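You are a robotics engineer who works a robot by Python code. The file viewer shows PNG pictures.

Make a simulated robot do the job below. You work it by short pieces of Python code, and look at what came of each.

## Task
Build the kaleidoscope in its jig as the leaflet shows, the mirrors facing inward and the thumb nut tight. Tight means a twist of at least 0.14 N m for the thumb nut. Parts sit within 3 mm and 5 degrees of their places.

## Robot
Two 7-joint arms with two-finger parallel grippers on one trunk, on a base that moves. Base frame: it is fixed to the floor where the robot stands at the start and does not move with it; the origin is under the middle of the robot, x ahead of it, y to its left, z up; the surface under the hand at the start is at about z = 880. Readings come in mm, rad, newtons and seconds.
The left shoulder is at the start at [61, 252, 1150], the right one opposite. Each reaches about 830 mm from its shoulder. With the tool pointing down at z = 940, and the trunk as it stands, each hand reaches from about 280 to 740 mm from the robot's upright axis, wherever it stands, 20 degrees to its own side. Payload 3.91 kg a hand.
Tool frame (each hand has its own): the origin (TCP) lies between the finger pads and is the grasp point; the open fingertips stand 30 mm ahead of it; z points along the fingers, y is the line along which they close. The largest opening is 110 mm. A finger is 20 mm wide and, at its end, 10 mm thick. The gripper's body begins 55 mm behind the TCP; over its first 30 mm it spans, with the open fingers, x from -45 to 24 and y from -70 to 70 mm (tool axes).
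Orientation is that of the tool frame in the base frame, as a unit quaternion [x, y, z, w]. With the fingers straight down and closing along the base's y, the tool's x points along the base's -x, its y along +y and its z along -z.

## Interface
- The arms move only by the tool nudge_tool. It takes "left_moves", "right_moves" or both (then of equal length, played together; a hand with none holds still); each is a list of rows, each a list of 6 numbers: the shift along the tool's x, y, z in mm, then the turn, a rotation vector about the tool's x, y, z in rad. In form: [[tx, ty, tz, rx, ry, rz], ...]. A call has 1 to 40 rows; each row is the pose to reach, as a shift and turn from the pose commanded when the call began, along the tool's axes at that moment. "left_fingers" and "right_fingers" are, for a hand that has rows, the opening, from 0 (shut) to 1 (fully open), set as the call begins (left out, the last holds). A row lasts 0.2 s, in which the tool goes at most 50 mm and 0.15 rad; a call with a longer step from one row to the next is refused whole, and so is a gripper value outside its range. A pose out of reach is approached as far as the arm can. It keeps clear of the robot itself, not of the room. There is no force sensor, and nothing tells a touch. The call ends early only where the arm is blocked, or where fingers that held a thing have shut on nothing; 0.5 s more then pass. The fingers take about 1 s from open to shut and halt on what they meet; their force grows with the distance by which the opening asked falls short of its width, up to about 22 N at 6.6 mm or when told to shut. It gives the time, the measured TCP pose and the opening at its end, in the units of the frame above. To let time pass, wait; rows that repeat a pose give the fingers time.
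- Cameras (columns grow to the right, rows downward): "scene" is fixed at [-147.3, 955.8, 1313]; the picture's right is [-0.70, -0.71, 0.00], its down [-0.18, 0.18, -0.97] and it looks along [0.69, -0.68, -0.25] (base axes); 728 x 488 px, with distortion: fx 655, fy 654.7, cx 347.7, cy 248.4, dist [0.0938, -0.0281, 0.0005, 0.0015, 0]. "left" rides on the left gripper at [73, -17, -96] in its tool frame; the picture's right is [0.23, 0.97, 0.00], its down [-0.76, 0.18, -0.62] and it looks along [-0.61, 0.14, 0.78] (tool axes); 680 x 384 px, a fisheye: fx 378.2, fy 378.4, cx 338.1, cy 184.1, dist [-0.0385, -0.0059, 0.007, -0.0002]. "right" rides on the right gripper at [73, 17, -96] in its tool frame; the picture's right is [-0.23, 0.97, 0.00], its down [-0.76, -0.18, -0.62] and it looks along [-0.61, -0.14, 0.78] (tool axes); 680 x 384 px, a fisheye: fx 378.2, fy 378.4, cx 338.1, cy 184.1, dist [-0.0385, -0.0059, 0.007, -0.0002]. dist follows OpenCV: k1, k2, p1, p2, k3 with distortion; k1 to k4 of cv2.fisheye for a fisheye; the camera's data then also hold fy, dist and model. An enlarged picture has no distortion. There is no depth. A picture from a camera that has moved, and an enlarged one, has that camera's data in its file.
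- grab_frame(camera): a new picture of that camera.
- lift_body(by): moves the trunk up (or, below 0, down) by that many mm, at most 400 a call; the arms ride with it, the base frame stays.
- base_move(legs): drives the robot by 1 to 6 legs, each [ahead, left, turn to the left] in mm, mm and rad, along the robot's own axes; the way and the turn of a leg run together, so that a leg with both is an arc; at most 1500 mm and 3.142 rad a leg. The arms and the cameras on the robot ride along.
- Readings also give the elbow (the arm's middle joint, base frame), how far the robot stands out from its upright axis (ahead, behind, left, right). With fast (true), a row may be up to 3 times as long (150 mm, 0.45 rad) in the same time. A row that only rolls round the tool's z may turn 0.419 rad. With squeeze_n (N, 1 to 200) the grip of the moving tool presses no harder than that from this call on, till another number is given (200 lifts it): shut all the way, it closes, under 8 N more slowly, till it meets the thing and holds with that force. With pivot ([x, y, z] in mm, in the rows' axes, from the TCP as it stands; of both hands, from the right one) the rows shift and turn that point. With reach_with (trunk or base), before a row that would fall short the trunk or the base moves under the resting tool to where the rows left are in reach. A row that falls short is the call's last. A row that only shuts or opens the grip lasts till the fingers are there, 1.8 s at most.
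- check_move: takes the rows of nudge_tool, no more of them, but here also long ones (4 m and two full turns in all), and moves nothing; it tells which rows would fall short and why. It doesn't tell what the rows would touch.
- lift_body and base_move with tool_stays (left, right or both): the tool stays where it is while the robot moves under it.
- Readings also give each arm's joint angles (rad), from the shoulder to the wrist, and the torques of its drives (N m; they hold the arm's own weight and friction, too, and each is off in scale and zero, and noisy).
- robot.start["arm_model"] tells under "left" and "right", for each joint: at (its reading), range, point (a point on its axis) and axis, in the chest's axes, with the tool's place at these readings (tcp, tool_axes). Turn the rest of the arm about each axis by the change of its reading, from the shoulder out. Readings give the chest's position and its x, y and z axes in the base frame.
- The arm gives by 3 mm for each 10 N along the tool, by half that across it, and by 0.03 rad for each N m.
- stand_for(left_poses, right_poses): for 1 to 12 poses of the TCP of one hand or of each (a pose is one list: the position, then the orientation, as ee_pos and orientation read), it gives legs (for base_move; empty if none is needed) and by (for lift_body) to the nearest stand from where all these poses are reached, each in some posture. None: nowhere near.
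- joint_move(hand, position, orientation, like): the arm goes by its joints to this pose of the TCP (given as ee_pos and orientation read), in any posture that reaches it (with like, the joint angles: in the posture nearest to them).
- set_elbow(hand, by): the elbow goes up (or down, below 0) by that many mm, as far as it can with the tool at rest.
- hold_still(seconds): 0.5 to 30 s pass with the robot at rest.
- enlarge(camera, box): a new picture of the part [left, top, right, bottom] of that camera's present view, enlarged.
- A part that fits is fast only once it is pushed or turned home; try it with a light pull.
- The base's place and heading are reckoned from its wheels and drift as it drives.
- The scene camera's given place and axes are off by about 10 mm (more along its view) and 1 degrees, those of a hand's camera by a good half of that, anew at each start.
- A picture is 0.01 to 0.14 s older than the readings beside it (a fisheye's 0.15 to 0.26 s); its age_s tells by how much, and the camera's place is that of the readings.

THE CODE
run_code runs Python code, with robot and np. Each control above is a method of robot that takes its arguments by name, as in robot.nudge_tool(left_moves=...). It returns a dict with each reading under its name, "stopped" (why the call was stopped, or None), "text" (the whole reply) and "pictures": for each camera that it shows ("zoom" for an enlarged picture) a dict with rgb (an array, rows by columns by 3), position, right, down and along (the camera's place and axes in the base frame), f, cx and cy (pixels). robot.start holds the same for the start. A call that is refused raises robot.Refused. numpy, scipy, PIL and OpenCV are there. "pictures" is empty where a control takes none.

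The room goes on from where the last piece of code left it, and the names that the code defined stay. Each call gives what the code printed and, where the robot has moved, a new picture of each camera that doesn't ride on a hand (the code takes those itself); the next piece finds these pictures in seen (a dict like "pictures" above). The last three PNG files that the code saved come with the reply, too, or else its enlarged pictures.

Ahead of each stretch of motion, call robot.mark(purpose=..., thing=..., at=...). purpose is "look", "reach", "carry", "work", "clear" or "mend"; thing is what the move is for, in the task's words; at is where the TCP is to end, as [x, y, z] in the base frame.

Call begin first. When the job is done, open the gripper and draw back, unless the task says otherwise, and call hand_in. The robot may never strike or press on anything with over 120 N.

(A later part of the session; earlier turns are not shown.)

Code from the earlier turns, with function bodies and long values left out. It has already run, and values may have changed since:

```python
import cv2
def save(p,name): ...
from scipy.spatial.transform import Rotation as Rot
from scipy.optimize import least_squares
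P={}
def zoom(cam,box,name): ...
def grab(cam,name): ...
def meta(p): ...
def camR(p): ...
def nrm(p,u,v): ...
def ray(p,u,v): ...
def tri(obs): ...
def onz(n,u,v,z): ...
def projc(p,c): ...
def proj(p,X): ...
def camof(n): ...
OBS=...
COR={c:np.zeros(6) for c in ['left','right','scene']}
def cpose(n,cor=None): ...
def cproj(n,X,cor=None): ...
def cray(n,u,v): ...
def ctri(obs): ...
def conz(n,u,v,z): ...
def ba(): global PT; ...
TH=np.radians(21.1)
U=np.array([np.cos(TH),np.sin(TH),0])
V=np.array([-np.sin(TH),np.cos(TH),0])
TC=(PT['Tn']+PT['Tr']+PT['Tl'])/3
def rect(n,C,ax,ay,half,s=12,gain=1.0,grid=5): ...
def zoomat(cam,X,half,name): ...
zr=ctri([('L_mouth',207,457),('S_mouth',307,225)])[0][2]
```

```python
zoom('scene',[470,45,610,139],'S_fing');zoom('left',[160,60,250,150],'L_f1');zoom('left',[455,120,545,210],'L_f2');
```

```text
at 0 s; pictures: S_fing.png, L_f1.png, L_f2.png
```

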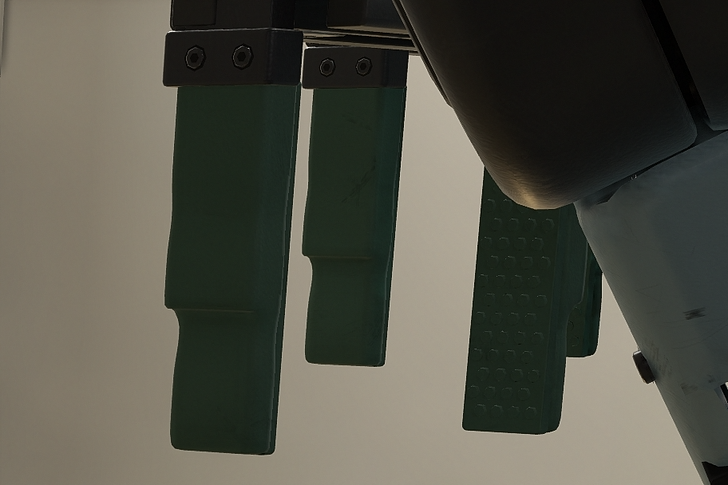

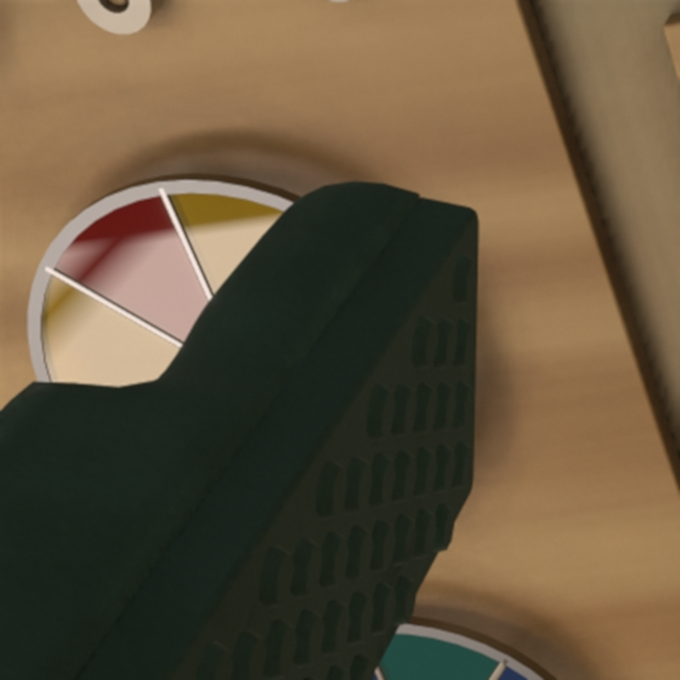

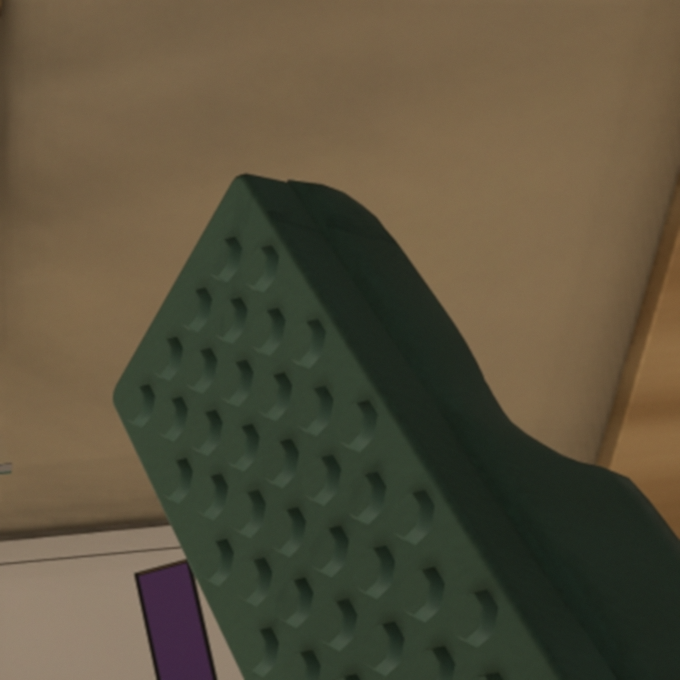

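```python
ST=robot.start
def pose(h='left',st=None):
    st=st or ST
    return np.array(st[h+'_ee_pos'],float),Rot.from_quat(st[h+'_orientation']).as_matrix()
print(ST['left_ee_pos'],ST['left_orientation'],ST['right_orientation'],ST['left_joint angles'])
for h in ['left','right']:
    p,R=pose(h)
    n=h[0].upper()+'0'
    print(h,'cam in tool',R.T@(P[n]['position']-p),R.T@camR(P[n]))
    for sy in [-1,1]:
        for sx in [1,-1]:
            X=p+R@[10*sx,55*sy,30]
            print(h,sx,sy,cproj('S_fing',X), cproj('L_f1' if sy<0 else 'L_f2',X) if h=='left' else cproj('R0',X))
```

```text
[254.3, 261.8, 1299.6] [0.0, 1.0, 0.0, 0.0] [0.001, 1.0, -0.001, 0.0] [0.435, 2.262, 0.934, 2.019, -0.506, 1.85, -2.166]
left cam in tool [ 71.8 -15.5 -95.1] [[ 0.227 -0.762 -0.607]
 [ 0.974  0.178  0.141]
 [ 0.001 -0.623  0.782]]
left 1 -1 [[558.031 437.008]] [[385.351 166.011]]
left -1 -1 [[479.631 432.343]] [[385.617 453.928]]
left 1 1 [[301.391 456.285]] [[119.299 134.053]]
left -1 1 [[220.036 450.783]] [[ -3.914 365.198]]
right cam in tool [ 71.535  17.366 -95.435] [[-0.224 -0.762 -0.608]
 [ 0.975 -0.176 -0.139]
 [-0.001 -0.624  0.782]]
right 1 -1 [[602.009 359.986]] [[186.794 146.261]]
right -1 -1 [[540.313 357.389]] [[207.242 184.878]]
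right 1 1 [[409.657 369.415]] [[475.238  85.594]]
right -1 1 [[346.065 366.482]] [[476.994 132.559]]
at 0 s; pictures: none, as the robot has not moved
```

```python
zoom('right',[150,130,240,220],'R_f1');zoom('right',[470,70,560,160],'R_f2');
```

```text
at 0 s; pictures: R_f1.png, R_f2.png
```

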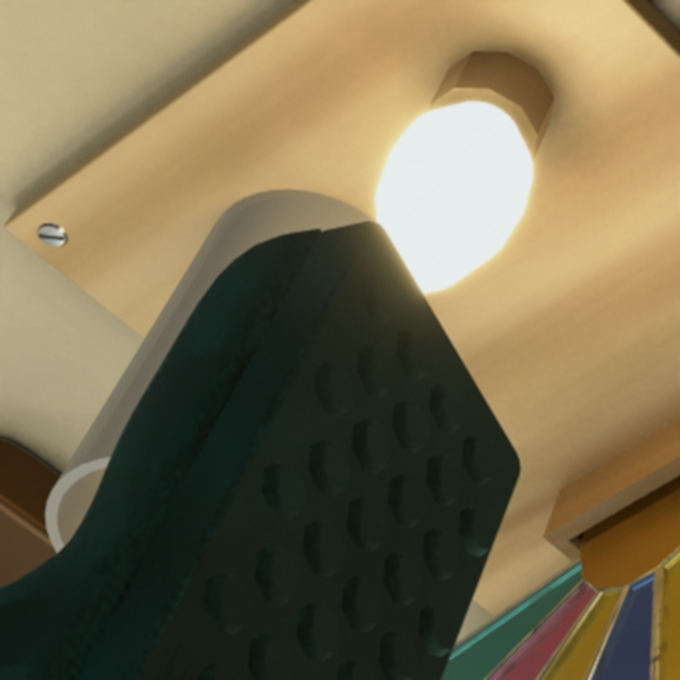

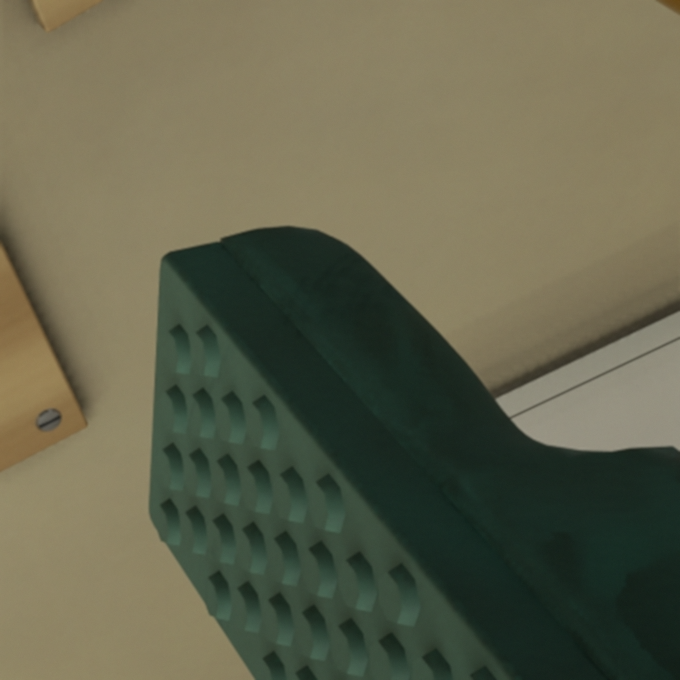

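```python
for n in P: P[n]['st']=ST
def zoom(cam,box,name):
    r=robot.enlarge(camera=cam,box=[int(round(v)) for v in box])
    p=r['pictures']['zoom']; p['st']=ST; P[name]=p; save(p,name+'.png')
    return p
def grab(cam,name,sv=True):
    r=robot.grab_frame(camera=cam)
    p=r['pictures'][cam]; p['st']=ST; P[name]=p
    if sv: save(p,name+'.png')
    return p
def zoomat(cam,X,half,name):
    n0=cam[0].upper()+'_cur'; grab(cam,n0,False)
    u,v=cproj(n0,X)[0]; H,W=P[n0]['rgb'].shape[:2]
    hx=half*(1.49 if cam=='scene' else 1)
    u=np.clip(u,hx,W-hx); v=np.clip(v,half,H-half)
    return zoom(cam,[u-hx,v-half,u+hx,v+half],name)
FOBS=[('left',1,-1,'L_f1',479,207),('left',-1,-1,'L_f1',474,492),('left',1,1,'L_f2',240,171),('left',-1,1,'L_f2',111,398),
('right',1,-1,'R_f1',378,218),('right',-1,-1,'R_f1',523,464),('right',1,1,'R_f2',161,254),('right',-1,1,'R_f2',148,518),
('left',-1,-1,'S_fing',462,431),('left',1,-1,'S_fing',545,435),('left',1,1,'S_fing',274.5,456),('right',1,1,'S_fing',384.5,367)]
SIG={'left':[3.5]*3+[.006]*3,'right':[3.5]*3+[.006]*3,'scene':[7,7,14]+[.012]*3}
def ba(verbose=True):
    global PT,FW
    names=list(OBS); X0=np.array([ctri(OBS[k])[0] for k in names])
    cams=['left','right','scene']
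    def f(x):
        cor={c:x[6*i:6*i+6] for i,c in enumerate(cams)}; w,g,L=x[18:21]; ro=x[21:27]; X=x[27:].reshape(-1,3); r=[]
        for k,Xk in zip(names,X):
            for n,u,v in OBS[k]: r+=list((cproj(n,Xk,cor)[0]-[u,v])/1.0)
        for c in cams: r+=list(cor[c]/SIG[c])
        zs=np.array([X[i][2] for i,k in enumerate(names) if k[0] in 'JMW'])
        r+=list((zs-zs.mean())/0.15)
        r+=[w/.5,g/.3,L/.5]+list(ro/[1,1,1,.003,.003,.003])
        for h,sx,sy,n,u,v in FOBS:
            p,R=pose(h,P[n]['st'])
            if h=='right': p=p+ro[:3]; R=Rot.from_rotvec(ro[3:]).as_matrix()@R
            Xk=p+R@[sx*(10+w),sy*(P[n]['st'][h+'_finger_gap']/2+g),30+L]
            r+=list((cproj(n,Xk,cor)[0]-[u,v])/(1.5 if n[0]=='S' else 2.5))
        return np.array(r)
    s=least_squares(f,np.r_[COR['left'],COR['right'],COR['scene'],np.zeros(9),X0.ravel()],x_scale=np.r_[[1,1,1,.002,.002,.002]*3,1,1,1,1,1,1,.002,.002,.002,np.ones(X0.size)])
    for i,c in enumerate(cams): COR[c]=s.x[6*i:6*i+6]
    PT=dict(zip(names,s.x[27:].reshape(-1,3)))
    print('rms',np.sqrt(np.mean(s.fun**2)),COR,s.x[18:27]); print(s.fun[-2*len(FOBS):])
    if verbose:
      for k in names: print(k,PT[k],[round(float(np.linalg.norm(cproj(n,PT[k])[0]-[u,v])),1) for n,u,v in OBS[k]])
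OBS['tip']=[('L_tube',249,646),('R_mouth',466,556),('S_post',290,51)]
OBS['sh']=[('L_mouth',346,586),('R_mouth',320,471),('S_post',284,234)]
ba()
for a,b in [('Tn','Tr'),('Tr','Tl'),('Tl','Tn'),('m1r','m1l'),('m2r','m2l'),('m3r','m3l'),('c1','c2'),('c2','c3'),('c3','c1'),('J1','J2'),('J1','J3'),('W1','W3'),('W2','W4'),('M1','M3')]:
    d=PT[b]-PT[a]; print(a,b,np.linalg.norm(d).round(2),np.degrees(np.arctan2(d[1],d[0])).round(2))
```

```text
rms 0.6080904964920576 {'left': array([-7.731,  1.278, -4.94 , -0.004, -0.009,  0.002]), 'right': array([-2.739, -8.342,  8.6  , -0.012,  0.003,  0.011]), 'scene': array([ 5.785, -8.496, 15.392,  0.015, -0.008, -0.014])} [-0.219  0.602 -0.112  0.313  1.206  0.113 -0.     0.     0.   ]
[ 0.168  0.263 -0.2   -0.825  0.178  0.247 -0.173  0.059 -0.27  -0.572  0.556  0.46  -0.16  -0.401 -0.282  0.508  0.859 -0.121 -2.079  0.313  0.696 -0.355
  0.1   -0.406]
J1 [379.58  162.391 891.341] [0.2, 0.5, 0.2, 0.2]
J2 [340.049 266.432 891.361] [0.1, 0.1]
J3 [492.566 205.604 891.349] [0.3, 0.5, 1.1]
J4 [452.853 309.353 891.311] [0.5, 0.3, 0.6]
M1 [269.472 311.62  891.362] [0.3, 0.4]
M2 [237.04  396.828 891.405] [0.3, 0.6]
M3 [530.574 411.065 891.331] [1.1, 0.2, 0.5, 0.3]
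W1 [402.71  -51.814 891.349] [0.1, 0.1, 0.1]
W2 [345.404  98.456 891.36 ] [0.3, 0.2]
W3 [673.298  51.7   891.366] [0.3, 0.4, 0.3]
W4 [616.062 201.684 891.366] [0.9, 1.4, 0.5, 0.4]
nut [409.303 -10.896 903.642] [0.5, 0.2, 0.3]
spA [391.613  35.463 898.782] [0.1, 0.2, 0.2]
spB [373.975  82.004 898.769] [0.1, 0.3, 0.3]
red [476.84   62.728 912.491] [0.1, 0.1]
blue [588.243 104.932 912.546] [0.3, 0.1, 0.3]
Tn [ 386.437  225.191 1059.216] [1.4, 1.4, 1.0]
Tr [ 440.13   216.473 1059.261] [1.2, 0.6, 1.0]
Tl [ 421.144  267.359 1059.11 ] [1.2, 1.2, 1.4]
m1r [ 421.137  403.905 1067.206] [0.4, 1.0, 0.6]
m1l [ 411.519  429.518 1067.337] [0.4, 0.3, 0.2]
m2r [ 462.541  419.767 1067.014] [0.7, 0.5, 0.5]
m2l [ 453.103  445.225 1067.38 ] [0.4, 0.3, 0.3]
m3r [ 494.729  432.293 1067.216] [0.3, 1.2, 1.0]
m3l [ 485.251  457.833 1067.158] [0.5, 0.8, 0.4]
c1 [264.821 378.651 911.771] [0.4, 0.4]
c2 [319.7   345.438 911.946] [0.0, 0.0]
c3 [321.137 409.673 911.667] [0.1, 0.1]
tip [ 442.749  246.459 1123.838] [0.9, 0.7, 1.6]
sh [ 442.772  246.556 1075.038] [0.8, 0.9, 0.8]
Tn Tr 54.4 -9.22
Tr Tl 54.31 110.46
Tl Tn 54.61 -129.46
m1r m1l 27.36 110.58
m2r m2l 27.15 110.34
m3r m3l 27.24 110.36
c1 c2 64.15 -31.18
c2 c3 64.25 88.72
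c3 c1 64.29 -151.15
J1 J2 111.3 110.8
J1 J3 120.97 20.93
W1 W3 289.71 20.93
W2 W4 289.68 20.88
M1 M3 279.4 20.85
at 0 s; pictures: none, as the robot has not moved
```

```python
from scipy.spatial.transform import Slerp
R0=np.diag([-1.,1,-1])
def Ryaw(deg): return Rot.from_euler('z',deg,degrees=True).as_matrix()@R0
CMD={h:pose(h) for h in ['left','right']}
def torows(h,poses):
    p0,Rr=CMD[h]
    return [[float(v) for v in np.r_[Rr.T@(p-p0),Rot.from_matrix(Rr.T@R).as_rotvec()]] for p,R in poses]
def chk(h,poses):
    r=robot.check_move(**{h+'_moves':torows(h,[(np.array(p,float),R) for p,R in poses])}); return r['text']
def q(R): return list(Rot.from_matrix(R).as_quat())
seqs={
'm2':[([458,432,1125],21),([458,432,1086],21),([458,432,1275],21),([426,240,1275],21),([426,240,1088],21)],
'm1':[([416,417,1125],111),([416,417,1086],111),([416,417,1275],111),([414,225,1275],-9),([414,225,1088],-9)],
'm3':[([490,445,1125],-69),([490,445,1086],-69),([490,445,1275],-69),([407,243,1275],51),([407,243,1088],51)],
'm3b':[([490,445,1125],111),([490,445,1086],111),([490,445,1275],111),([414,225,1275],-9),([414,225,1088],-9)],
'm1b':[([416,417,1125],-69),([416,417,1086],-69),([416,417,1275],-69),([407,243,1275],51),([407,243,1088],51)],
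'cap':[([302,378,1125],-31),([302,378,925],-31),([302,378,1125],-31),([416,236,1125],-9),([416,236,1088],-9)],
'sp':[([374,200,1160],21),([374,82,1160],21),([374,82,922],21)],
'nut':[([374,200,1160],21),([409,100,1100],21),([409,-11,980],21),([409,-11,922],21)],
'blue':[([443,246,1200],21),([588,105,1160],21),([588,105,935],21)],
}
for k,s in seqs.items(): print(k,chk('left',[(p,Ryaw(y)) for p,y in s]))
```

```text
m2 every row is in reach
m1 every row is in reach
m3 left hand would fall short: row 1, 2, 3, 4 (row 1: joint 6, 7 at its end (1 is at the shoulder); short by 147.0 mm and 0.506 rad; another posture of the arm reaches the last pose; with reach_with the robot looks for a place from which the rows are in reach)
m3b every row is in reach
m1b left hand would fall short: row 1, 2, 3, 4 (row 1: joint 6, 7 at its end (1 is at the shoulder); short by 103.0 mm and 0.436 rad; another posture of the arm reaches the last pose; with reach_with the robot looks for a place from which the rows are in reach)
cap every row is in reach
sp left hand would fall short: row 2, 3 (row 2: the arm would meet the other arm; short by 64.0 mm and 0.0 rad; another posture of the arm reaches the last pose; with reach_with the robot looks for a place from which the rows are in reach)
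nut left hand would fall short: row 2, 3, 4 (row 2: the arm would meet the other arm; short by 47.0 mm and 0.0 rad; another posture of the arm reaches the last pose; with reach_with the robot looks for a place from which the rows are in reach)
blue left hand would fall short: row 2, 3 (row 2: joint 2 at its end (1 is at the shoulder); short by 109.0 mm and 0.0 rad; another posture of the arm reaches the last pose; with reach_with the robot looks for a place from which the rows are in reach)
at 0 s; pictures: scene
```

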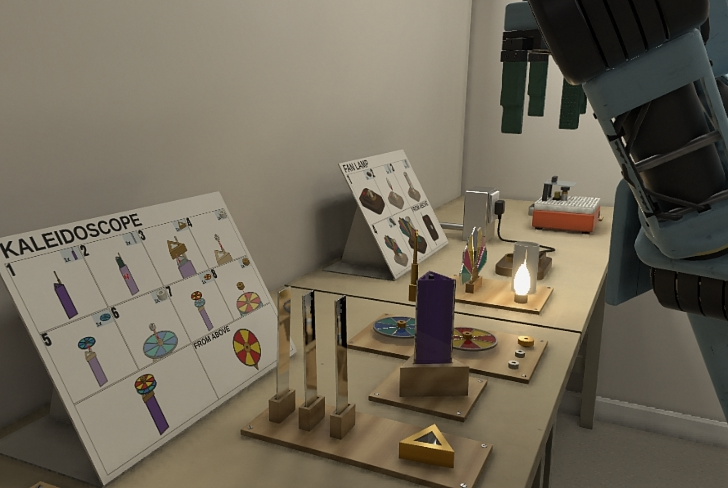

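```python
seqs={
'm1c':[([416,417,1125],111),([416,417,1086],111),([416,417,1275],111),([410,330,1275],171),([407,243,1275],231),([407,243,1088],231)],
'm3c':[([490,445,1125],111),([490,445,1086],111),([490,445,1275],111),([440,330,1275],171),([407,243,1275],231),([407,243,1088],231)],
'm1d':[([426,240,1160],21),([416,417,1160],21),([416,417,1125],-69),([416,417,1086],-69),([416,417,1275],-69),([407,243,1275],51),([407,243,1088],51)],
'm3d':[([426,240,1160],21),([490,445,1160],21),([490,445,1125],-69),([490,445,1086],-69),([490,445,1275],-69),([407,243,1275],51),([407,243,1088],51)],
}
for k,s in seqs.items(): print(k,chk('left',[(p,Ryaw(y)) for p,y in s]))
AM=robot.start['arm_model']
def fk(h,qq,st=None):
    st=st or ST; m=AM[h]; Rm=np.eye(3); t=np.zeros(3); pts=[];axs=[]
    for i in range(7):
        a=np.array(m['axis'][i]);a/=np.linalg.norm(a); pt=np.array(m['point'][i])
        pts.append(Rm@pt+t);axs.append(Rm@a)
        Ri=Rot.from_rotvec(a*(qq[i]-m['at'][i])).as_matrix()
        t=Rm@(pt-Ri@pt)+t; Rm=Rm@Ri
    C=np.array(st['chest axes']).T; c=np.array(st['chest position'])
    return C@(Rm@m['tcp']+t)+c, C@Rm@np.array(m['tool_axes']).T, np.array(pts)@C.T+c, np.array(axs)@C.T
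print(fk('left',ST['left_joint angles']))
```

```text
m1c left hand would fall short: row 5, 6 (row 5: joint 6, 7 at its end (1 is at the shoulder); short by 22.0 mm and 1.396 rad; another posture of the arm reaches the last pose; with reach_with the robot looks for a place from which the rows are in reach)
m3c left hand would fall short: row 5, 6 (row 5: joint 6, 7 at its end (1 is at the shoulder); short by 24.0 mm and 1.414 rad; another posture of the arm reaches the last pose; with reach_with the robot looks for a place from which the rows are in reach)
m1d left hand would fall short: row 3, 4, 5, 6 (row 3: joint 6, 7 at its end (1 is at the shoulder); short by 15.0 mm and 0.698 rad; another posture of the arm reaches the last pose; with reach_with the robot looks for a place from which the rows are in reach)
m3d left hand would fall short: row 3, 4, 5, 6 (row 3: joint 6, 7 at its end (1 is at the shoulder); short by 19.0 mm and 0.89 rad; another posture of the arm reaches the last pose; with reach_with the robot looks for a place from which the rows are in reach)
(array([ 254.332,  263.379, 1299.945]), array([[-1.   ,  0.   , -0.001],
       [ 0.   ,  1.   , -0.001],
       [ 0.001, -0.001, -1.   ]]), array([[  60.542,  182.9  , 1149.47 ],
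       [  60.542,  252.9  , 1149.47 ],
       [  61.292,  329.808, 1213.076],
       [  80.957,  493.933, 1380.039],
       [ 141.961,  429.856, 1432.321],
       [ 254.565,  263.596, 1489.948],
       [ 254.471,  263.533, 1434.977]]), array([[ 0.   , -1.   ,  0.   ],
       [ 1.   ,  0.   , -0.011],
       [-0.007, -0.77 , -0.637],
       [ 0.799,  0.379, -0.467],
       [-0.539,  0.796, -0.276],
       [ 0.828,  0.56 , -0.001],
       [ 0.001,  0.001,  1.   ]]))
at 0 s; pictures: scene
```

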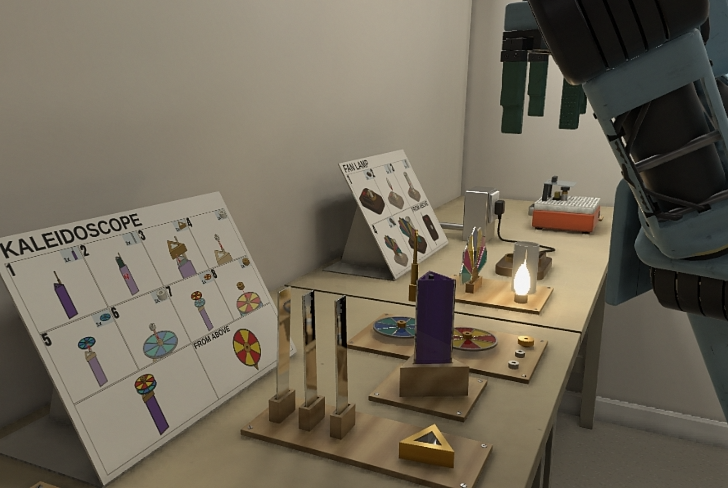

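```python
def torows(h,poses):
    p0,Rr=CMD[h]; out=[]; prev=np.zeros(3)
    for p,R in poses:
        rv=Rot.from_matrix(Rr.T@R).as_rotvec(); a=np.linalg.norm(rv)
        if a>1e-6:
            rv=min([rv/a*(a+2*np.pi*k) for k in (-2,-1,0,1)],key=lambda w:np.linalg.norm(w-prev))
        prev=rv; out.append([float(v) for v in np.r_[Rr.T@(p-p0),rv]])
    return out
for k in ['m1c','m3c']: print(k,chk('left',[(p,Ryaw(y)) for p,y in seqs[k]]))
def ik(h,p,R,q0):
    lo,hi=np.array(AM[h]['range']).T
    def f(x):
        pp,RR,_,_=fk(h,x); return np.r_[(pp-p),200*Rot.from_matrix(RR@R.T).as_rotvec(),0.5*(x-q0)]
    s=least_squares(f,np.clip(q0,lo+.02,hi-.02),bounds=(lo+.01,hi-.01)); return s.x,np.linalg.norm(s.fun[:6])
q0=np.array(ST['left_joint angles'])
for p,y in [([458,432,1125],21),([458,432,1275],21),([426,240,1275],21),([426,240,1088],21)]+seqs['m1c']:
    q0,e=ik('left',np.array(p),Ryaw(y),q0); print(p,y,q0,round(e,2),fk('left',q0)[2][3])
```

```text
m1c every row is in reach
m3c every row is in reach
[458, 432, 1125] 21 [-0.002  2.121  0.562  1.707 -1.079  1.549 -2.372] 0.0 [ 164.842  528.216 1307.581]
[458, 432, 1275] 21 [ 0.066  2.317  0.676  1.345 -0.918  1.848 -2.512] 0.0 [ 171.346  484.509 1363.375]
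[426, 240, 1275] 21 [ 0.094  2.556  0.806  1.63  -0.657  1.661 -2.087] 0.0 [ 179.738  418.879 1413.89 ]
[426, 240, 1088] 21 [-0.084  2.461  0.665  2.036 -0.914  1.206 -1.91 ] 0.0 [ 217.672  448.031 1370.625]
[416, 417, 1125] 111 [ 0.318  2.492 -0.012  1.885 -0.701  1.189 -1.011] 0.0 [ 124.196  454.47  1408.303]
[416, 417, 1086] 111 [ 0.266  2.474 -0.038  1.941 -0.75   1.084 -0.98 ] 0.0 [ 136.856  459.865 1400.505]
[416, 417, 1275] 111 [ 0.375  2.556  0.153  1.533 -0.59   1.615 -1.097] 0.0 [ 110.193  433.082 1426.5  ]
[410, 330, 1275] 171 [ 0.336  2.556  0.395  1.657 -0.582  1.609  0.22 ] 0.0 [ 119.375  427.274 1428.411]
[407, 243, 1275] 231 [ 0.18   2.556  0.735  1.696 -0.611  1.632  1.565] 0.0 [ 157.955  420.151 1421.891]
[407, 243, 1088] 231 [ 0.001  2.474  0.589  2.106 -0.877  1.157  1.745] 0.0 [ 199.962  445.904 1383.964]
at 0 s; pictures: scene
```

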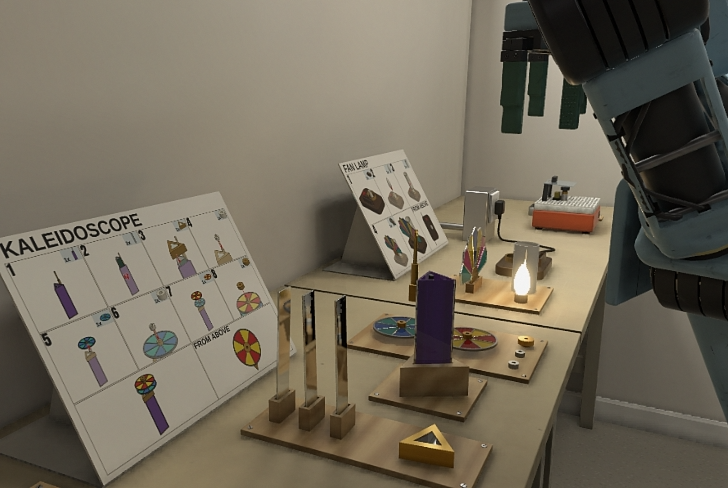

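```python
def mkpath(h,wps,v=40.,w=0.13,blend=30.,ramp=2.0):
    pts=[CMD[h]]+[(np.array(p,float),R) for p,R in wps]
    Rb=pts[0][1]
    Y=[np.r_[pts[0][0],0,0,0]]+[np.r_[p,r[3:]] for (p,_),r in zip(pts[1:],torows(h,pts[1:]))]
    dense=[Y[0]]
    for i in range(1,len(Y)-1):
        a,b,c=Y[i-1],Y[i],Y[i+1]
        bl=blend[i-1] if not np.isscalar(blend) else blend
        fa=min(.5 if i>1 else .95,bl/max(np.linalg.norm((b-a)[:3]),1e-6)); fc=min(.5 if i<len(Y)-2 else .95,bl/max(np.linalg.norm((c-b)[:3]),1e-6))
        s,e=b+(a-b)*fa,b+(c-b)*fc
        for t in np.linspace(0,1,15): dense.append((1-t)**2*s+2*t*(1-t)*b+t*t*e)
    dense.append(Y[-1]); D=np.array(dense); d=np.diff(D,axis=0)
    cost=np.maximum(np.linalg.norm(d[:,:3],axis=1)/v,np.linalg.norm(d[:,3:],axis=1)/w)+1e-9
    S=np.r_[0,np.cumsum(cost)]; n=1
    while True:
        k=np.arange(n); prof=np.minimum(1,np.minimum(k+1,n-k)/(ramp+1))
        if prof.sum()>=S[-1]: break
        n+=1
    ss=np.cumsum(prof)/prof.sum()*S[-1]
    Yi=np.array([np.interp(ss,S,D[:,j]) for j in range(6)]).T
    return [(y[:3],Rb@Rot.from_rotvec(y[3:]).as_matrix()) for y in Yi]
LOG=[]
def report(h):
    p,R=pose(h); pc,Rc=CMD[h]
    print('t',ST['time'],'stopped',ST['stopped'],'pos',p,'err',p-pc,'rot err',Rot.from_matrix(R@Rc.T).as_rotvec(),'gap',ST[h+'_finger_gap'])
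    print('  q',ST[h+'_joint angles'],'tau',ST[h+'_joint torques'],'chest',ST['chest position'],'base',ST['robot x, y, heading'])
def play(h,poses,gap=None,**kw):
    global ST
    a={h+'_moves':torows(h,poses)}
    if gap is not None: a[h+'_fingers']=float(gap)/110.
    r=robot.nudge_tool(**a,**kw); ST=r; CMD[h]=poses[-1]; LOG.append((h,poses[-1],{k:v for k,v in r.items() if k!='pictures'}))
    report(h)
    if r['stopped']: print(r['text'])
    return r
def go(h,wps,purpose,thing,gap=None,v=40.,w=.13,blend=30.,ramp=2.0,**kw):
    ps=mkpath(h,wps,v,w,blend,ramp)
    assert len(ps)<=40,len(ps)
    t=robot.check_move(**{h+'_moves':torows(h,ps)})['text']
    if not t.startswith('every row'): print('NOT MOVED:',t); return None
    robot.mark(purpose=purpose,thing=thing,at=[float(x) for x in ps[-1][0]])
    return play(h,ps,gap,**kw)
THd=20.85; TH=np.radians(THd); U=np.array([np.cos(TH),np.sin(TH),0]); V=np.array([-np.sin(TH),np.cos(TH),0])
m2=(PT['m2r']+PT['m2l'])/2
r=go('left',[(m2+[0,0,120],Ryaw(THd)),(m2+[0,0,55],Ryaw(THd))],'reach','mirror',gap=44,blend=60)
print(r['text'],r['pictures'].keys())
grab('left','L1')
zoomat('left',m2,70,'L1_m'); zoomat('scene',m2+[0,0,10],42,'S1_m');
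```

```text
t 2.6 stopped None pos [ 456.2  432.8 1122.1] err [-1.622  0.304 -0.097] rot err [-0.004 -0.003 -0.002] gap 44.2
  q [-0.021, 2.093, 0.597, 1.716, -1.105, 1.567, -2.367] tau [10.88, 10.1, 6.62, -3.02, -0.02, -0.07, 0.09] chest [42.5, 1.0, 1158.1] base [-4.0, 0.2, 0.004]
time: 2.6
left_ee_pos: [456.2, 432.8, 1122.1]
left_orientation: [-0.18, 0.984, -0.002, 0.001]
left_finger_gap: 44.2
left_joint angles: [-0.021, 2.093, 0.597, 1.716, -1.105, 1.567, -2.367]
left_joint torques: [10.88, 10.1, 6.62, -3.02, -0.02, -0.07, 0.09]
left_elbow: [165.2, 531.2, 1299.7]
right_ee_pos: [362.6, 32.7, 1308.1]
right_orientation: [0.001, 1.0, -0.001, 0.0]
right_finger_gap: 109.9
right_joint angles: [2.644, 0.038, -1.236, 1.318, -0.993, 2.011, -1.621]
right_joint torques: [14.07, 2.89, 5.66, -3.25, -0.01, 0.02, 0.06]
right_elbow: [324.4, -236.9, 1351.7]
left joints allow a turn about the tool's z of: [0.698, -5.585]
trunk travel left (down, up): [-412.0, 102.0]
robot x, y, heading: [-4.0, 0.2, 0.004]
stands out: [505.0, 286.0, 609.0, 317.0]
chest position: [42.5, 1.0, 1158.1]
chest axes: [[0.9021, 0.0, -0.4315], [0.0, 1.0, -0.0001], [0.4315, 0.0001, 0.9021]] dict_keys([])
at 3 s; pictures: scene, L1.png, L1_m.png, S1_m.png
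```

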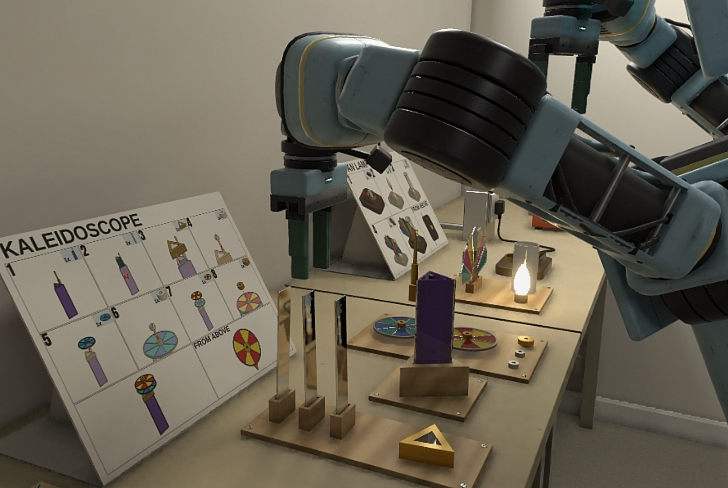

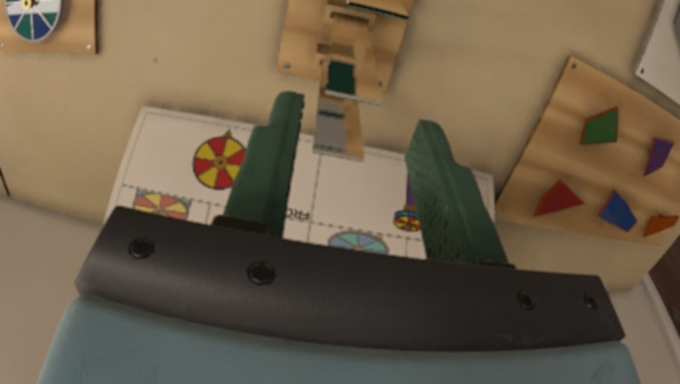

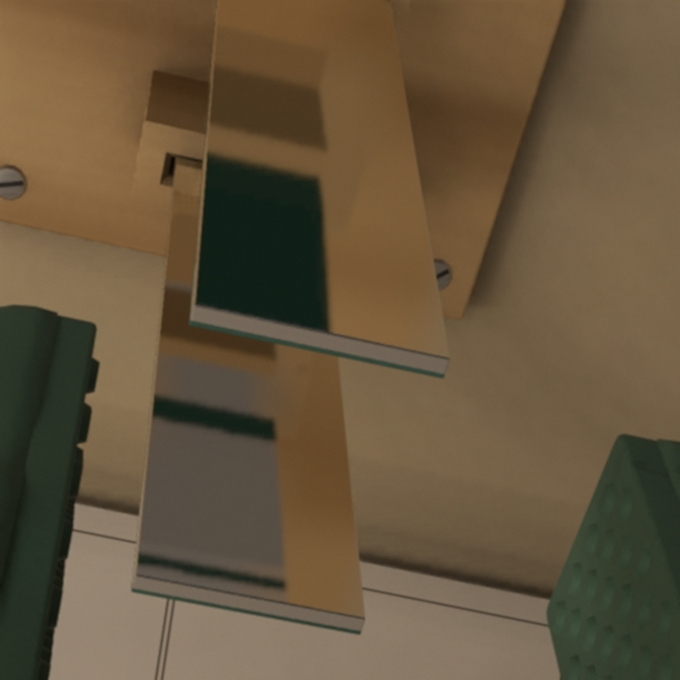

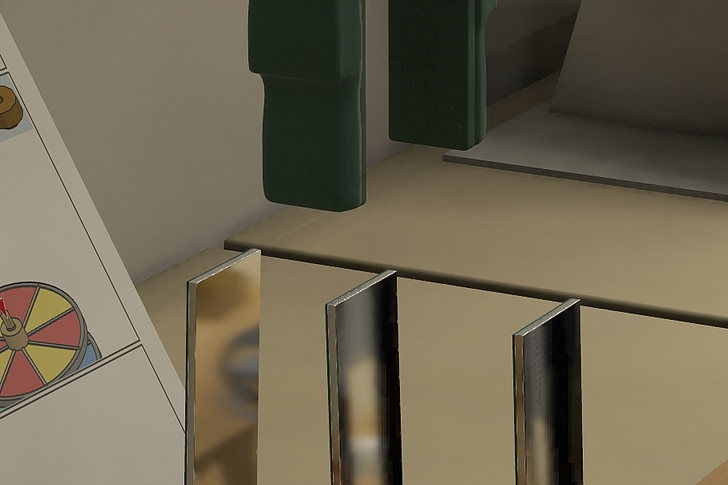

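```python
zoom('left',[0,0,120,90],'L1_w'); zoom('left',[260,30,400,110],'L1_s'); zoomat('right',m2+[0,0,10],40,'R1_m');
```

```text
at 3 s; pictures: L1_w.png, L1_s.png, R1_m.png
```

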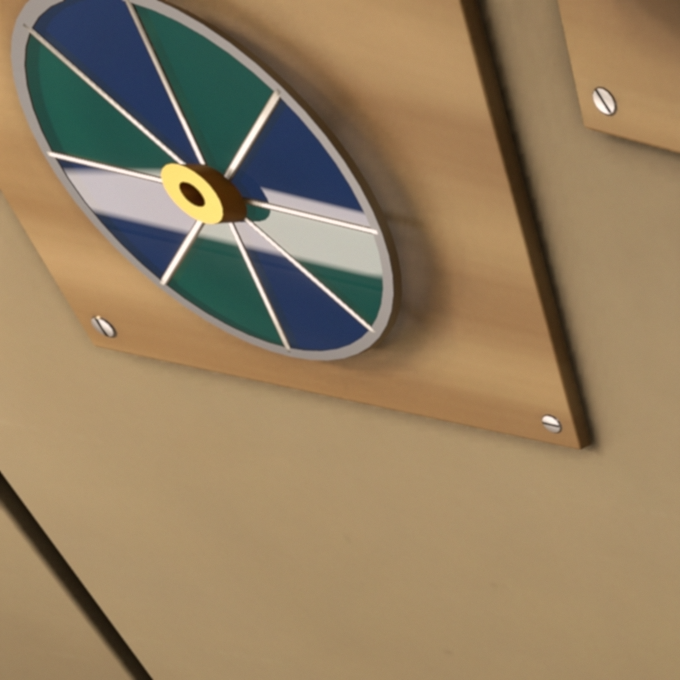

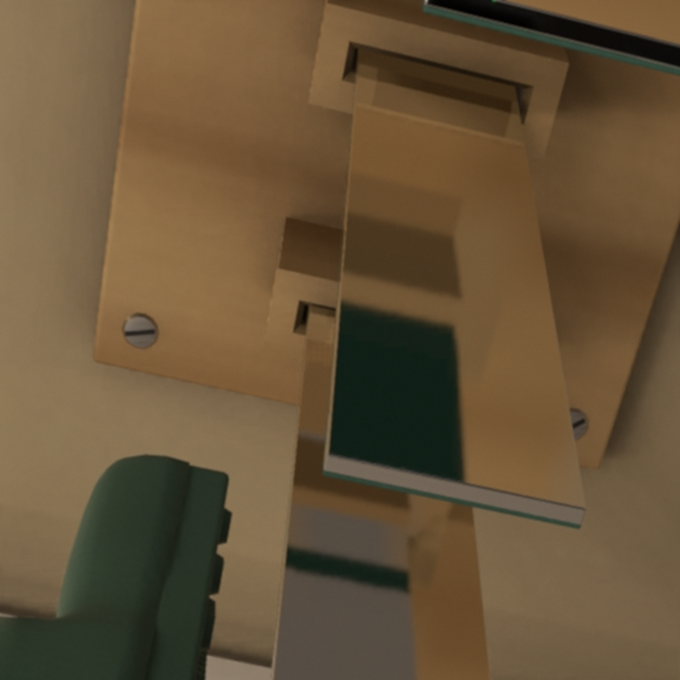

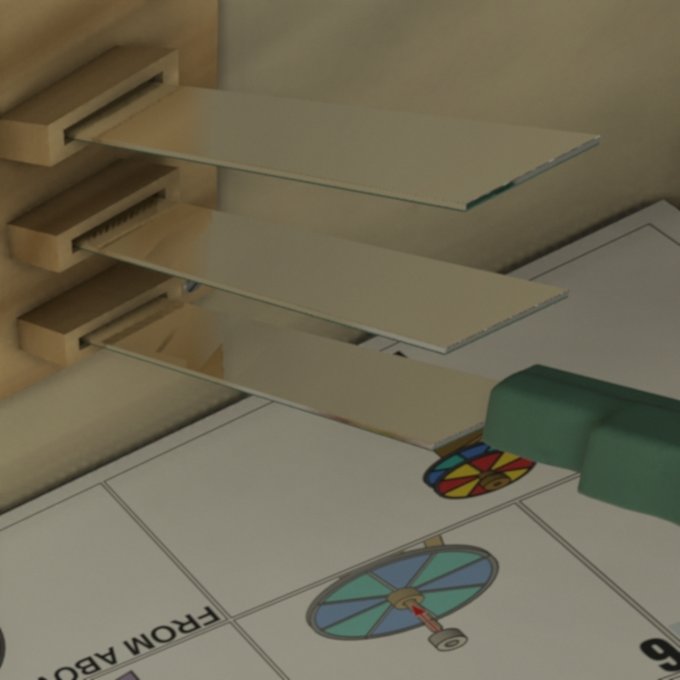

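```python
for k,o in {'blue':[('L1_w',192,194)],'W3':[('L1_w',104,326)],'W4':[('L1_w',551,423.5)],'J3':[('L1_w',604,101)],'M3':[('L1_s',140,331)],
 'm2r':[('L1_m',192,314),('S1_m',330,304),('R1_m',445,351)],'m2l':[('L1_m',446,368),('S1_m',391,270),('R1_m',568,292)],
 'm3r':[('L1_m',134,584),('S1_m',256,250)],'m3l':[('L1_m',362,626),('S1_m',191,282)],'m1r':[('S1_m',574,299),('L1_s',425,3),('R1_m',467,207)],'m1l':[('S1_m',518,335),('R1_m',599,139)]}.items(): OBS[k]+=o
OBS['m2r']=[o if o[0]!='S1_m' else ('S1_m',391,270) for o in OBS['m2r']]
OBS['m2l']=[o if o[0]!='S1_m' else ('S1_m',330,304) for o in OBS['m2l']]
FOBS+=[('left',1,-1,'L1_m',97,323),('left',1,1,'L1_m',620,433),('left',-1,1,'L1_m',546,608),('left',-1,-1,'S1_m',388,142)]
OFF={}
def skey(n):
    h=camof(n)
    return None if h=='scene' else stkey(h,P[n]['st'])
def stkey(h,st):
    p,R=pose(h,st)
    for k in OFF:
        if k[0]==h and np.linalg.norm(p-k[1])<(0.4 if h=='right' else 0.01) : return k
    return (h,tuple(p))
def tpose(h,st=None,off=None):
    st=st or ST; p,R=pose(h,st); o=(off or OFF).get(stkey(h,st))
    if o is None: return p,R
    return p+o[:3],Rot.from_rotvec(o[3:]).as_matrix()@R
def cpose(n,cor=None,off=None):
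    p=P[n]; k=(cor or COR)[camof(n)]
    if 'R' not in p: p['R']=camR(p)
    R=p['R']; o=np.array(p['position'],float)+R@k[:3]; R=R@cv2.Rodrigues(k[3:].copy())[0]
    f=(off or OFF).get(skey(n))
    if f is not None:
        t=np.array(p['st'][camof(n)+'_ee_pos']); D=cv2.Rodrigues(f[3:].copy())[0]; o=t+f[:3]+D@(o-t); R=D@R
    return o,R
def cproj(n,X,cor=None,off=None):
    o,R=cpose(n,cor,off); return projc(P[n],(np.atleast_2d(X)-o)@R)
def ba(verbose=True,sp=.3,sr=.0015):
    global PT,FW
    names=list(OBS); X0=np.array([ctri(OBS[k])[0] for k in names])
    cams=['left','right','scene']
    pics=sorted({o[0] for k in names for o in OBS[k]}|{o[3] for o in FOBS})
    for n in pics:
        if skey(n) and skey(n) not in OFF: OFF[skey(n)]=np.zeros(6)
    for o in FOBS:
        k=stkey(o[0],P[o[3]]['st'])
        if k not in OFF: OFF[k]=np.zeros(6)
    ks=list(OFF); n0=21+6*len(ks)
    def f(x):
        cor={c:x[6*i:6*i+6] for i,c in enumerate(cams)}; w,g,L=x[18:21]; off={k:x[21+6*i:27+6*i] for i,k in enumerate(ks)}; X=x[n0:].reshape(-1,3); r=[]
        cp={n:cpose(n,cor,off) for n in pics}
        pr=lambda n,Xk: projc(P[n],(Xk-cp[n][0])@cp[n][1])[0]
        for k,Xk in zip(names,X):
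            for n,u,v in OBS[k]: r+=list((pr(n,Xk)-[u,v])/1.0)
        for c in cams: r+=list(cor[c]/SIG[c])
        zs=np.array([X[i][2] for i,k in enumerate(names) if k[0] in 'JMW'])
        r+=list((zs-zs.mean())/0.15)
        r+=[w/.5,g/.7,L/.5]
        for k in ks: r+=list(off[k]/([sp]*3+[sr]*3))
        for h,sx,sy,n,u,v in FOBS:
            p,R=tpose(h,P[n]['st'],off)
            Xk=p+R@[sx*(10+w),sy*(P[n]['st'][h+'_finger_gap']/2+g),30+L]
            r+=list((pr(n,Xk)-[u,v])/(1.5 if n[0]=='S' else 2.5))
        return np.array(r)
    s=least_squares(f,np.r_[COR['left'],COR['right'],COR['scene'],np.zeros(3),np.concatenate([OFF[k] for k in ks]),X0.ravel()],x_scale=np.r_[[1,1,1,.002,.002,.002]*3,1,1,1,[1,1,1,.002,.002,.002]*len(ks),np.ones(X0.size)])
    for i,c in enumerate(cams): COR[c]=s.x[6*i:6*i+6]
    for i,k in enumerate(ks): OFF[k]=s.x[21+6*i:27+6*i]; print(k[0],np.array(k[1]),OFF[k]*[1,1,1,1e3,1e3,1e3])
    PT=dict(zip(names,s.x[n0:].reshape(-1,3))); FW=s.x[18:21]
    print('rms',np.sqrt(np.mean(s.fun**2)),COR,FW); print(s.fun[-2*len(FOBS):])
    if verbose:
      for k in names: print(k,PT[k],[round(float(np.linalg.norm(cproj(n,PT[k])[0]-[u,v])),1) for n,u,v in OBS[k]])
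ba()
for a,b in [('Tn','Tr'),('Tr','Tl'),('Tl','Tn'),('m1r','m1l'),('m2r','m2l'),('m3r','m3l'),('J1','J2'),('J1','J3'),('W1','W3'),('W2','W4'),('M1','M3')]:
    d=PT[b]-PT[a]; print(a,b,np.linalg.norm(d).round(2),np.degrees(np.arctan2(d[1],d[0])).round(2))
```

```text
left [ 456.2  432.8 1122.1] [ 0.095  0.315  0.968 -2.489  0.105 -1.419]
left [ 254.3  261.8 1299.6] [-0.113 -0.023 -0.996  2.713 -0.481  1.157]
right [ 362.6   32.7 1308.1] [ 0.014 -0.284  0.019 -0.824 -0.815 -0.374]
rms 1.3042483846678194 {'left': array([-5.914,  2.845, -6.728,  0.003, -0.017,  0.001]), 'right': array([-3.081, -7.934,  7.435, -0.008, -0.003,  0.01 ]), 'scene': array([ 1.815, -6.06 , 12.832,  0.015, -0.003, -0.019])} [-0.249  1.177 -0.01 ]
[-2.109 -0.408 -1.842 -3.234 -3.38  -1.057 -2.218 -1.866  0.256 -0.227  0.352 -0.367 -0.329  0.037  0.13   0.03   0.477  1.541 -2.815  2.245  0.685 -0.544
 -0.119 -1.084  4.003  0.314  3.719 -0.233  4.277  1.354 -7.261 -9.096]
J1 [378.247 159.574 888.159] [0.2, 0.7, 0.6, 0.5]
J2 [338.702 264.526 888.141] [0.4, 0.4]
J3 [492.015 203.038 887.982] [0.9, 1.2, 1.5, 2.4]
J4 [451.889 307.624 888.006] [1.4, 1.1, 1.1]
M1 [267.787 310.267 888.185] [1.0, 1.4]
M2 [235.395 396.152 888.215] [1.1, 1.5]
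M3 [530.55  408.813 888.024] [2.1, 1.6, 1.6, 0.9, 1.3]
W1 [401.256 -56.844 888.225] [0.7, 1.4, 1.5]
W2 [343.987  94.826 888.191] [1.1, 1.2]
W3 [672.854  46.998 888.153] [0.7, 0.9, 0.9, 0.8]
W4 [615.671 198.478 888.069] [0.5, 1.6, 0.7, 0.8, 0.7]
nut [407.709 -14.998 901.194] [1.3, 0.8, 0.5]
spA [389.994  31.794 896.233] [0.7, 0.6, 0.2]
spB [372.364  78.765 896.144] [0.8, 0.4, 0.5]
red [475.829  59.182 909.602] [0.4, 0.2]
blue [587.986 101.239 909.062] [0.6, 0.5, 0.5, 0.4]
Tn [ 385.923  223.766 1056.962] [1.4, 1.3, 1.4]
Tr [ 439.907  214.788 1056.829] [2.2, 1.0, 1.8]
Tl [ 420.932  266.072 1056.557] [0.6, 1.1, 0.8]
m1r [ 421.903  403.953 1064.06 ] [1.6, 0.5, 2.5, 2.6, 2.2, 2.1]
m1l [ 411.65   429.226 1064.052] [0.9, 0.5, 0.2, 0.2, 1.0]
m2r [ 462.962  419.287 1063.669] [1.3, 0.4, 0.6, 1.5, 1.9, 1.7]
m2l [ 453.29   444.788 1063.829] [1.5, 0.7, 0.9, 1.8, 2.2, 0.6]
m3r [ 494.965  431.466 1063.471] [1.9, 2.4, 0.4, 2.0, 1.4]
m3l [ 485.404  456.981 1063.313] [2.9, 1.0, 1.9, 3.6, 3.2]
c1 [263.331 377.896 908.752] [0.2, 0.2]
c2 [318.445 344.267 908.77 ] [0.4, 0.4]
c3 [320.073 408.873 908.269] [0.6, 0.5]
tip [ 442.865  245.337 1121.695] [0.1, 0.6, 0.9]
sh [ 442.747  245.172 1072.639] [0.9, 0.9, 1.4]
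Tn Tr 54.73 -9.44
Tr Tl 54.68 110.3
Tl Tn 54.91 -129.61
m1r m1l 27.27 112.08
m2r m2l 27.27 110.77
m3r m3l 27.25 110.54
J1 J2 112.15 110.65
J1 J3 121.79 20.91
W1 W3 290.77 20.92
W2 W4 290.79 20.88
M1 M3 280.63 20.56
at 3 s; pictures: none, as the robot has not moved
```

```python
ba(True,sp=2,sr=.006)
for n in ['L0','L1']:
    p,R=pose('left',P[n]['st']); print(R.T@(P[n]['position']-p),Rot.from_matrix(R.T@camR(P[n])).as_rotvec())
for a,b in [('Tn','Tr'),('Tr','Tl'),('Tl','Tn'),('m1r','m1l'),('m2r','m2l'),('m3r','m3l'),('J1','J2'),('J1','J3'),('W1','W3'),('W2','W4'),('M1','M3')]:
    d=PT[b]-PT[a]; print(a,b,np.linalg.norm(d).round(2),np.degrees(np.arctan2(d[1],d[0])).round(2))
```

```text
left [ 456.2  432.8 1122.1] [ 0.191  0.132  2.831 -0.963  0.928 -0.987]
left [ 254.3  261.8 1299.6] [ 0.189 -0.2   -2.114  5.364  0.939  0.962]
right [ 362.6   32.7 1308.1] [-0.525  0.558 -1.114 -0.658 -8.71  -2.26 ]
rms 1.219186767254481 {'left': array([-5.925,  1.752, -6.391, -0.004, -0.017,  0.001]), 'right': array([-3.558, -7.513,  7.855, -0.005,  0.   ,  0.01 ]), 'scene': array([ 3.055, -6.093, 16.201,  0.016, -0.005, -0.013])} [-0.267  1.011 -0.031]
[ -2.182  -0.247  -1.769  -3.232  -3.032  -0.796  -2.214  -1.937   0.154  -0.345   0.086  -0.01   -0.332   0.023   0.008   0.152   0.655   2.279  -2.498
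   2.634   0.626   0.098  -0.073  -0.582   4.645   0.578   3.6    -0.127   4.002   1.252  -7.092 -10.125]
J1 [379.82  161.323 889.352] [0.2, 0.6, 0.1, 0.4]
J2 [340.442 265.814 889.375] [0.3, 0.3]
J3 [493.374 204.561 889.244] [0.8, 0.9, 1.4, 2.0]
J4 [453.573 308.386 889.331] [0.4, 0.1, 0.5]
M1 [269.792 311.353 889.377] [1.0, 1.1]
M2 [237.547 396.826 889.42 ] [1.0, 1.2]
M3 [532.083 410.033 889.332] [1.7, 1.0, 0.6, 0.5, 1.1]
W1 [402.531 -53.73  889.361] [0.5, 0.2, 0.3]
W2 [345.462  97.305 889.367] [0.8, 0.5]
W3 [674.004  48.871 889.422] [0.9, 1.1, 0.4, 0.8]
W4 [617.056 199.948 889.386] [1.0, 1.4, 0.1, 0.8, 0.2]
nut [409.203 -12.608 901.727] [0.9, 0.5, 0.6]
spA [391.575  33.991 896.855] [0.4, 0.2, 0.2]
spB [374.007  80.756 896.833] [0.5, 0.4, 0.6]
red [477.045  61.124 910.642] [0.3, 0.1]
blue [588.911 103.127 910.541] [0.5, 0.4, 0.7, 0.4]
Tn [ 386.655  224.62  1057.502] [1.3, 1.2, 1.1]
Tr [ 440.431  215.688 1057.6  ] [1.9, 0.8, 1.5]
Tl [ 421.518  266.759 1057.409] [0.8, 1.2, 1.0]
m1r [ 422.347  404.022 1065.363] [1.6, 0.4, 2.3, 2.3, 2.0, 1.8]
m1l [ 412.181  429.227 1065.385] [0.8, 0.5, 0.2, 0.2, 0.9]
m2r [ 463.327  419.366 1065.224] [1.1, 0.3, 0.7, 1.4, 1.7, 1.7]
m2l [ 453.665  444.813 1065.415] [1.4, 0.8, 0.8, 1.5, 1.8, 0.4]
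m3r [ 495.245  431.536 1065.254] [1.6, 2.4, 0.3, 1.6, 1.0]
m3l [ 485.681  456.99  1065.153] [2.5, 0.8, 1.6, 3.0, 2.6]
c1 [265.29  378.571 909.839] [0.2, 0.2]
c2 [320.172 345.108 910.027] [0.4, 0.4]
c3 [321.779 409.441 909.744] [0.5, 0.5]
tip [ 443.036  245.902 1122.31 ] [0.3, 0.6, 1.1]
sh [ 443.158  245.888 1073.441] [0.9, 0.9, 1.2]
[ 71.8 -15.5 -95.1] [-0.567 -0.451  1.287]
[ 71.645 -17.405 -95.316] [-0.568 -0.448  1.289]
Tn Tr 54.51 -9.43
Tr Tl 54.46 110.32
Tl Tn 54.69 -129.6
m1r m1l 27.18 111.97
m2r m2l 27.22 110.79
m3r m3l 27.19 110.59
J1 J2 111.66 110.65
J1 J3 121.51 20.85
W1 W3 290.21 20.7
W2 W4 290.34 20.7
M1 M3 280.24 20.62
at 3 s; pictures: none, as the robot has not moved
```

```python
p,R=pose('left',P['L1']['st']); MT=R.T@(P['L1']['position']-p); MR=R.T@camR(P['L1'])
print(fk('left',ST['left_joint angles'])[0],ST['left_ee_pos'])
st0=dict(robot.start); Rl=camR(P['L0'])@MR.T; pl=P['L0']['position']-Rl@MT
print(pl,Rot.from_matrix(Rl).as_quat())
st0['left_ee_pos']=list(pl); st0['left_orientation']=list(Rot.from_matrix(Rl).as_quat())
for n in P:
    if P[n]['st'] is robot.start or P[n]['st']['time']==0: P[n]['st']=st0
OFF.clear()
ba(False,sp=1,sr=.004)
def overlay(n,pts,name=None,segs=[],sc=1,crop=None,gain=1):
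    im=np.clip(P[n]['rgb']*float(gain),0,255).astype(np.uint8); x0=y0=0
    if crop is not None: x0,y0,x1,y1=crop; im=im[y0:y1,x0:x1]
    im=cv2.resize(im,None,fx=sc,fy=sc,interpolation=cv2.INTER_CUBIC)
    T=lambda X: tuple(int(round(c*16)) for c in ((cproj(n,X)[0]-[x0,y0]+.5)*sc-.5))
    for X in pts: cv2.circle(im,T(X),32,(255,0,0),-1,cv2.LINE_AA,4)
    for a,b in segs: cv2.line(im,T(a),T(b),(0,255,0),1,cv2.LINE_AA,4)
    save(im,(name or 'ov_'+n)+'.png'); return im
def fcorn(st,h='left'):
    p,R=tpose(h,st); return [p+R@[sx*(10+FW[0]),sy*(st[h+'_finger_gap']/2+FW[1]),30+FW[2]] for sx in (1,-1) for sy in (1,-1)]
overlay('S1_m',fcorn(ST),sc=2,crop=(220,60,560,320),gain=1.8);overlay('R1_m',fcorn(ST),sc=2,crop=(380,250,680,550));overlay('S_fing',fcorn(st0)+fcorn(st0,'right'),sc=2,crop=(150,300,620,485),gain=2);
```

```text
[ 456.285  433.737 1122.193] [456.2, 432.8, 1122.1]
[ 254.29   263.413 1299.441] [-0.     1.    -0.002  0.001]
left [ 456.2  432.8 1122.1] [ 0.336  0.602  2.207 -4.377  0.338 -2.767]
left [ 254.29   263.413 1299.441] [-0.362 -0.816 -1.547  2.919  0.711 -0.446]
right [ 362.6   32.7 1308.1] [ 0.008  0.333 -0.757 -0.358 -5.247 -0.065]
rms 1.11248488270792 {'left': array([-5.53 ,  2.017, -6.579, -0.004, -0.013, -0.   ]), 'right': array([-3.519, -7.794,  7.19 , -0.008, -0.   ,  0.01 ]), 'scene': array([ 3.579, -5.778, 13.341,  0.016, -0.006, -0.014])} [-0.215  1.278 -0.06 ]
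[  0.491  -0.097   0.241  -2.602  -0.578  -0.367  -0.134  -1.5    -0.039  -0.283   0.059  -0.092  -0.212   0.063   0.047   0.161   0.987   1.431  -2.076
   1.942  -0.443   1.154  -0.221  -0.459  -0.731  -0.758   0.324  -0.561   0.637   1.054  -5.923 -10.29 ]
at 3 s; pictures: ov_S1_m.png, ov_R1_m.png, ov_S_fing.png
```

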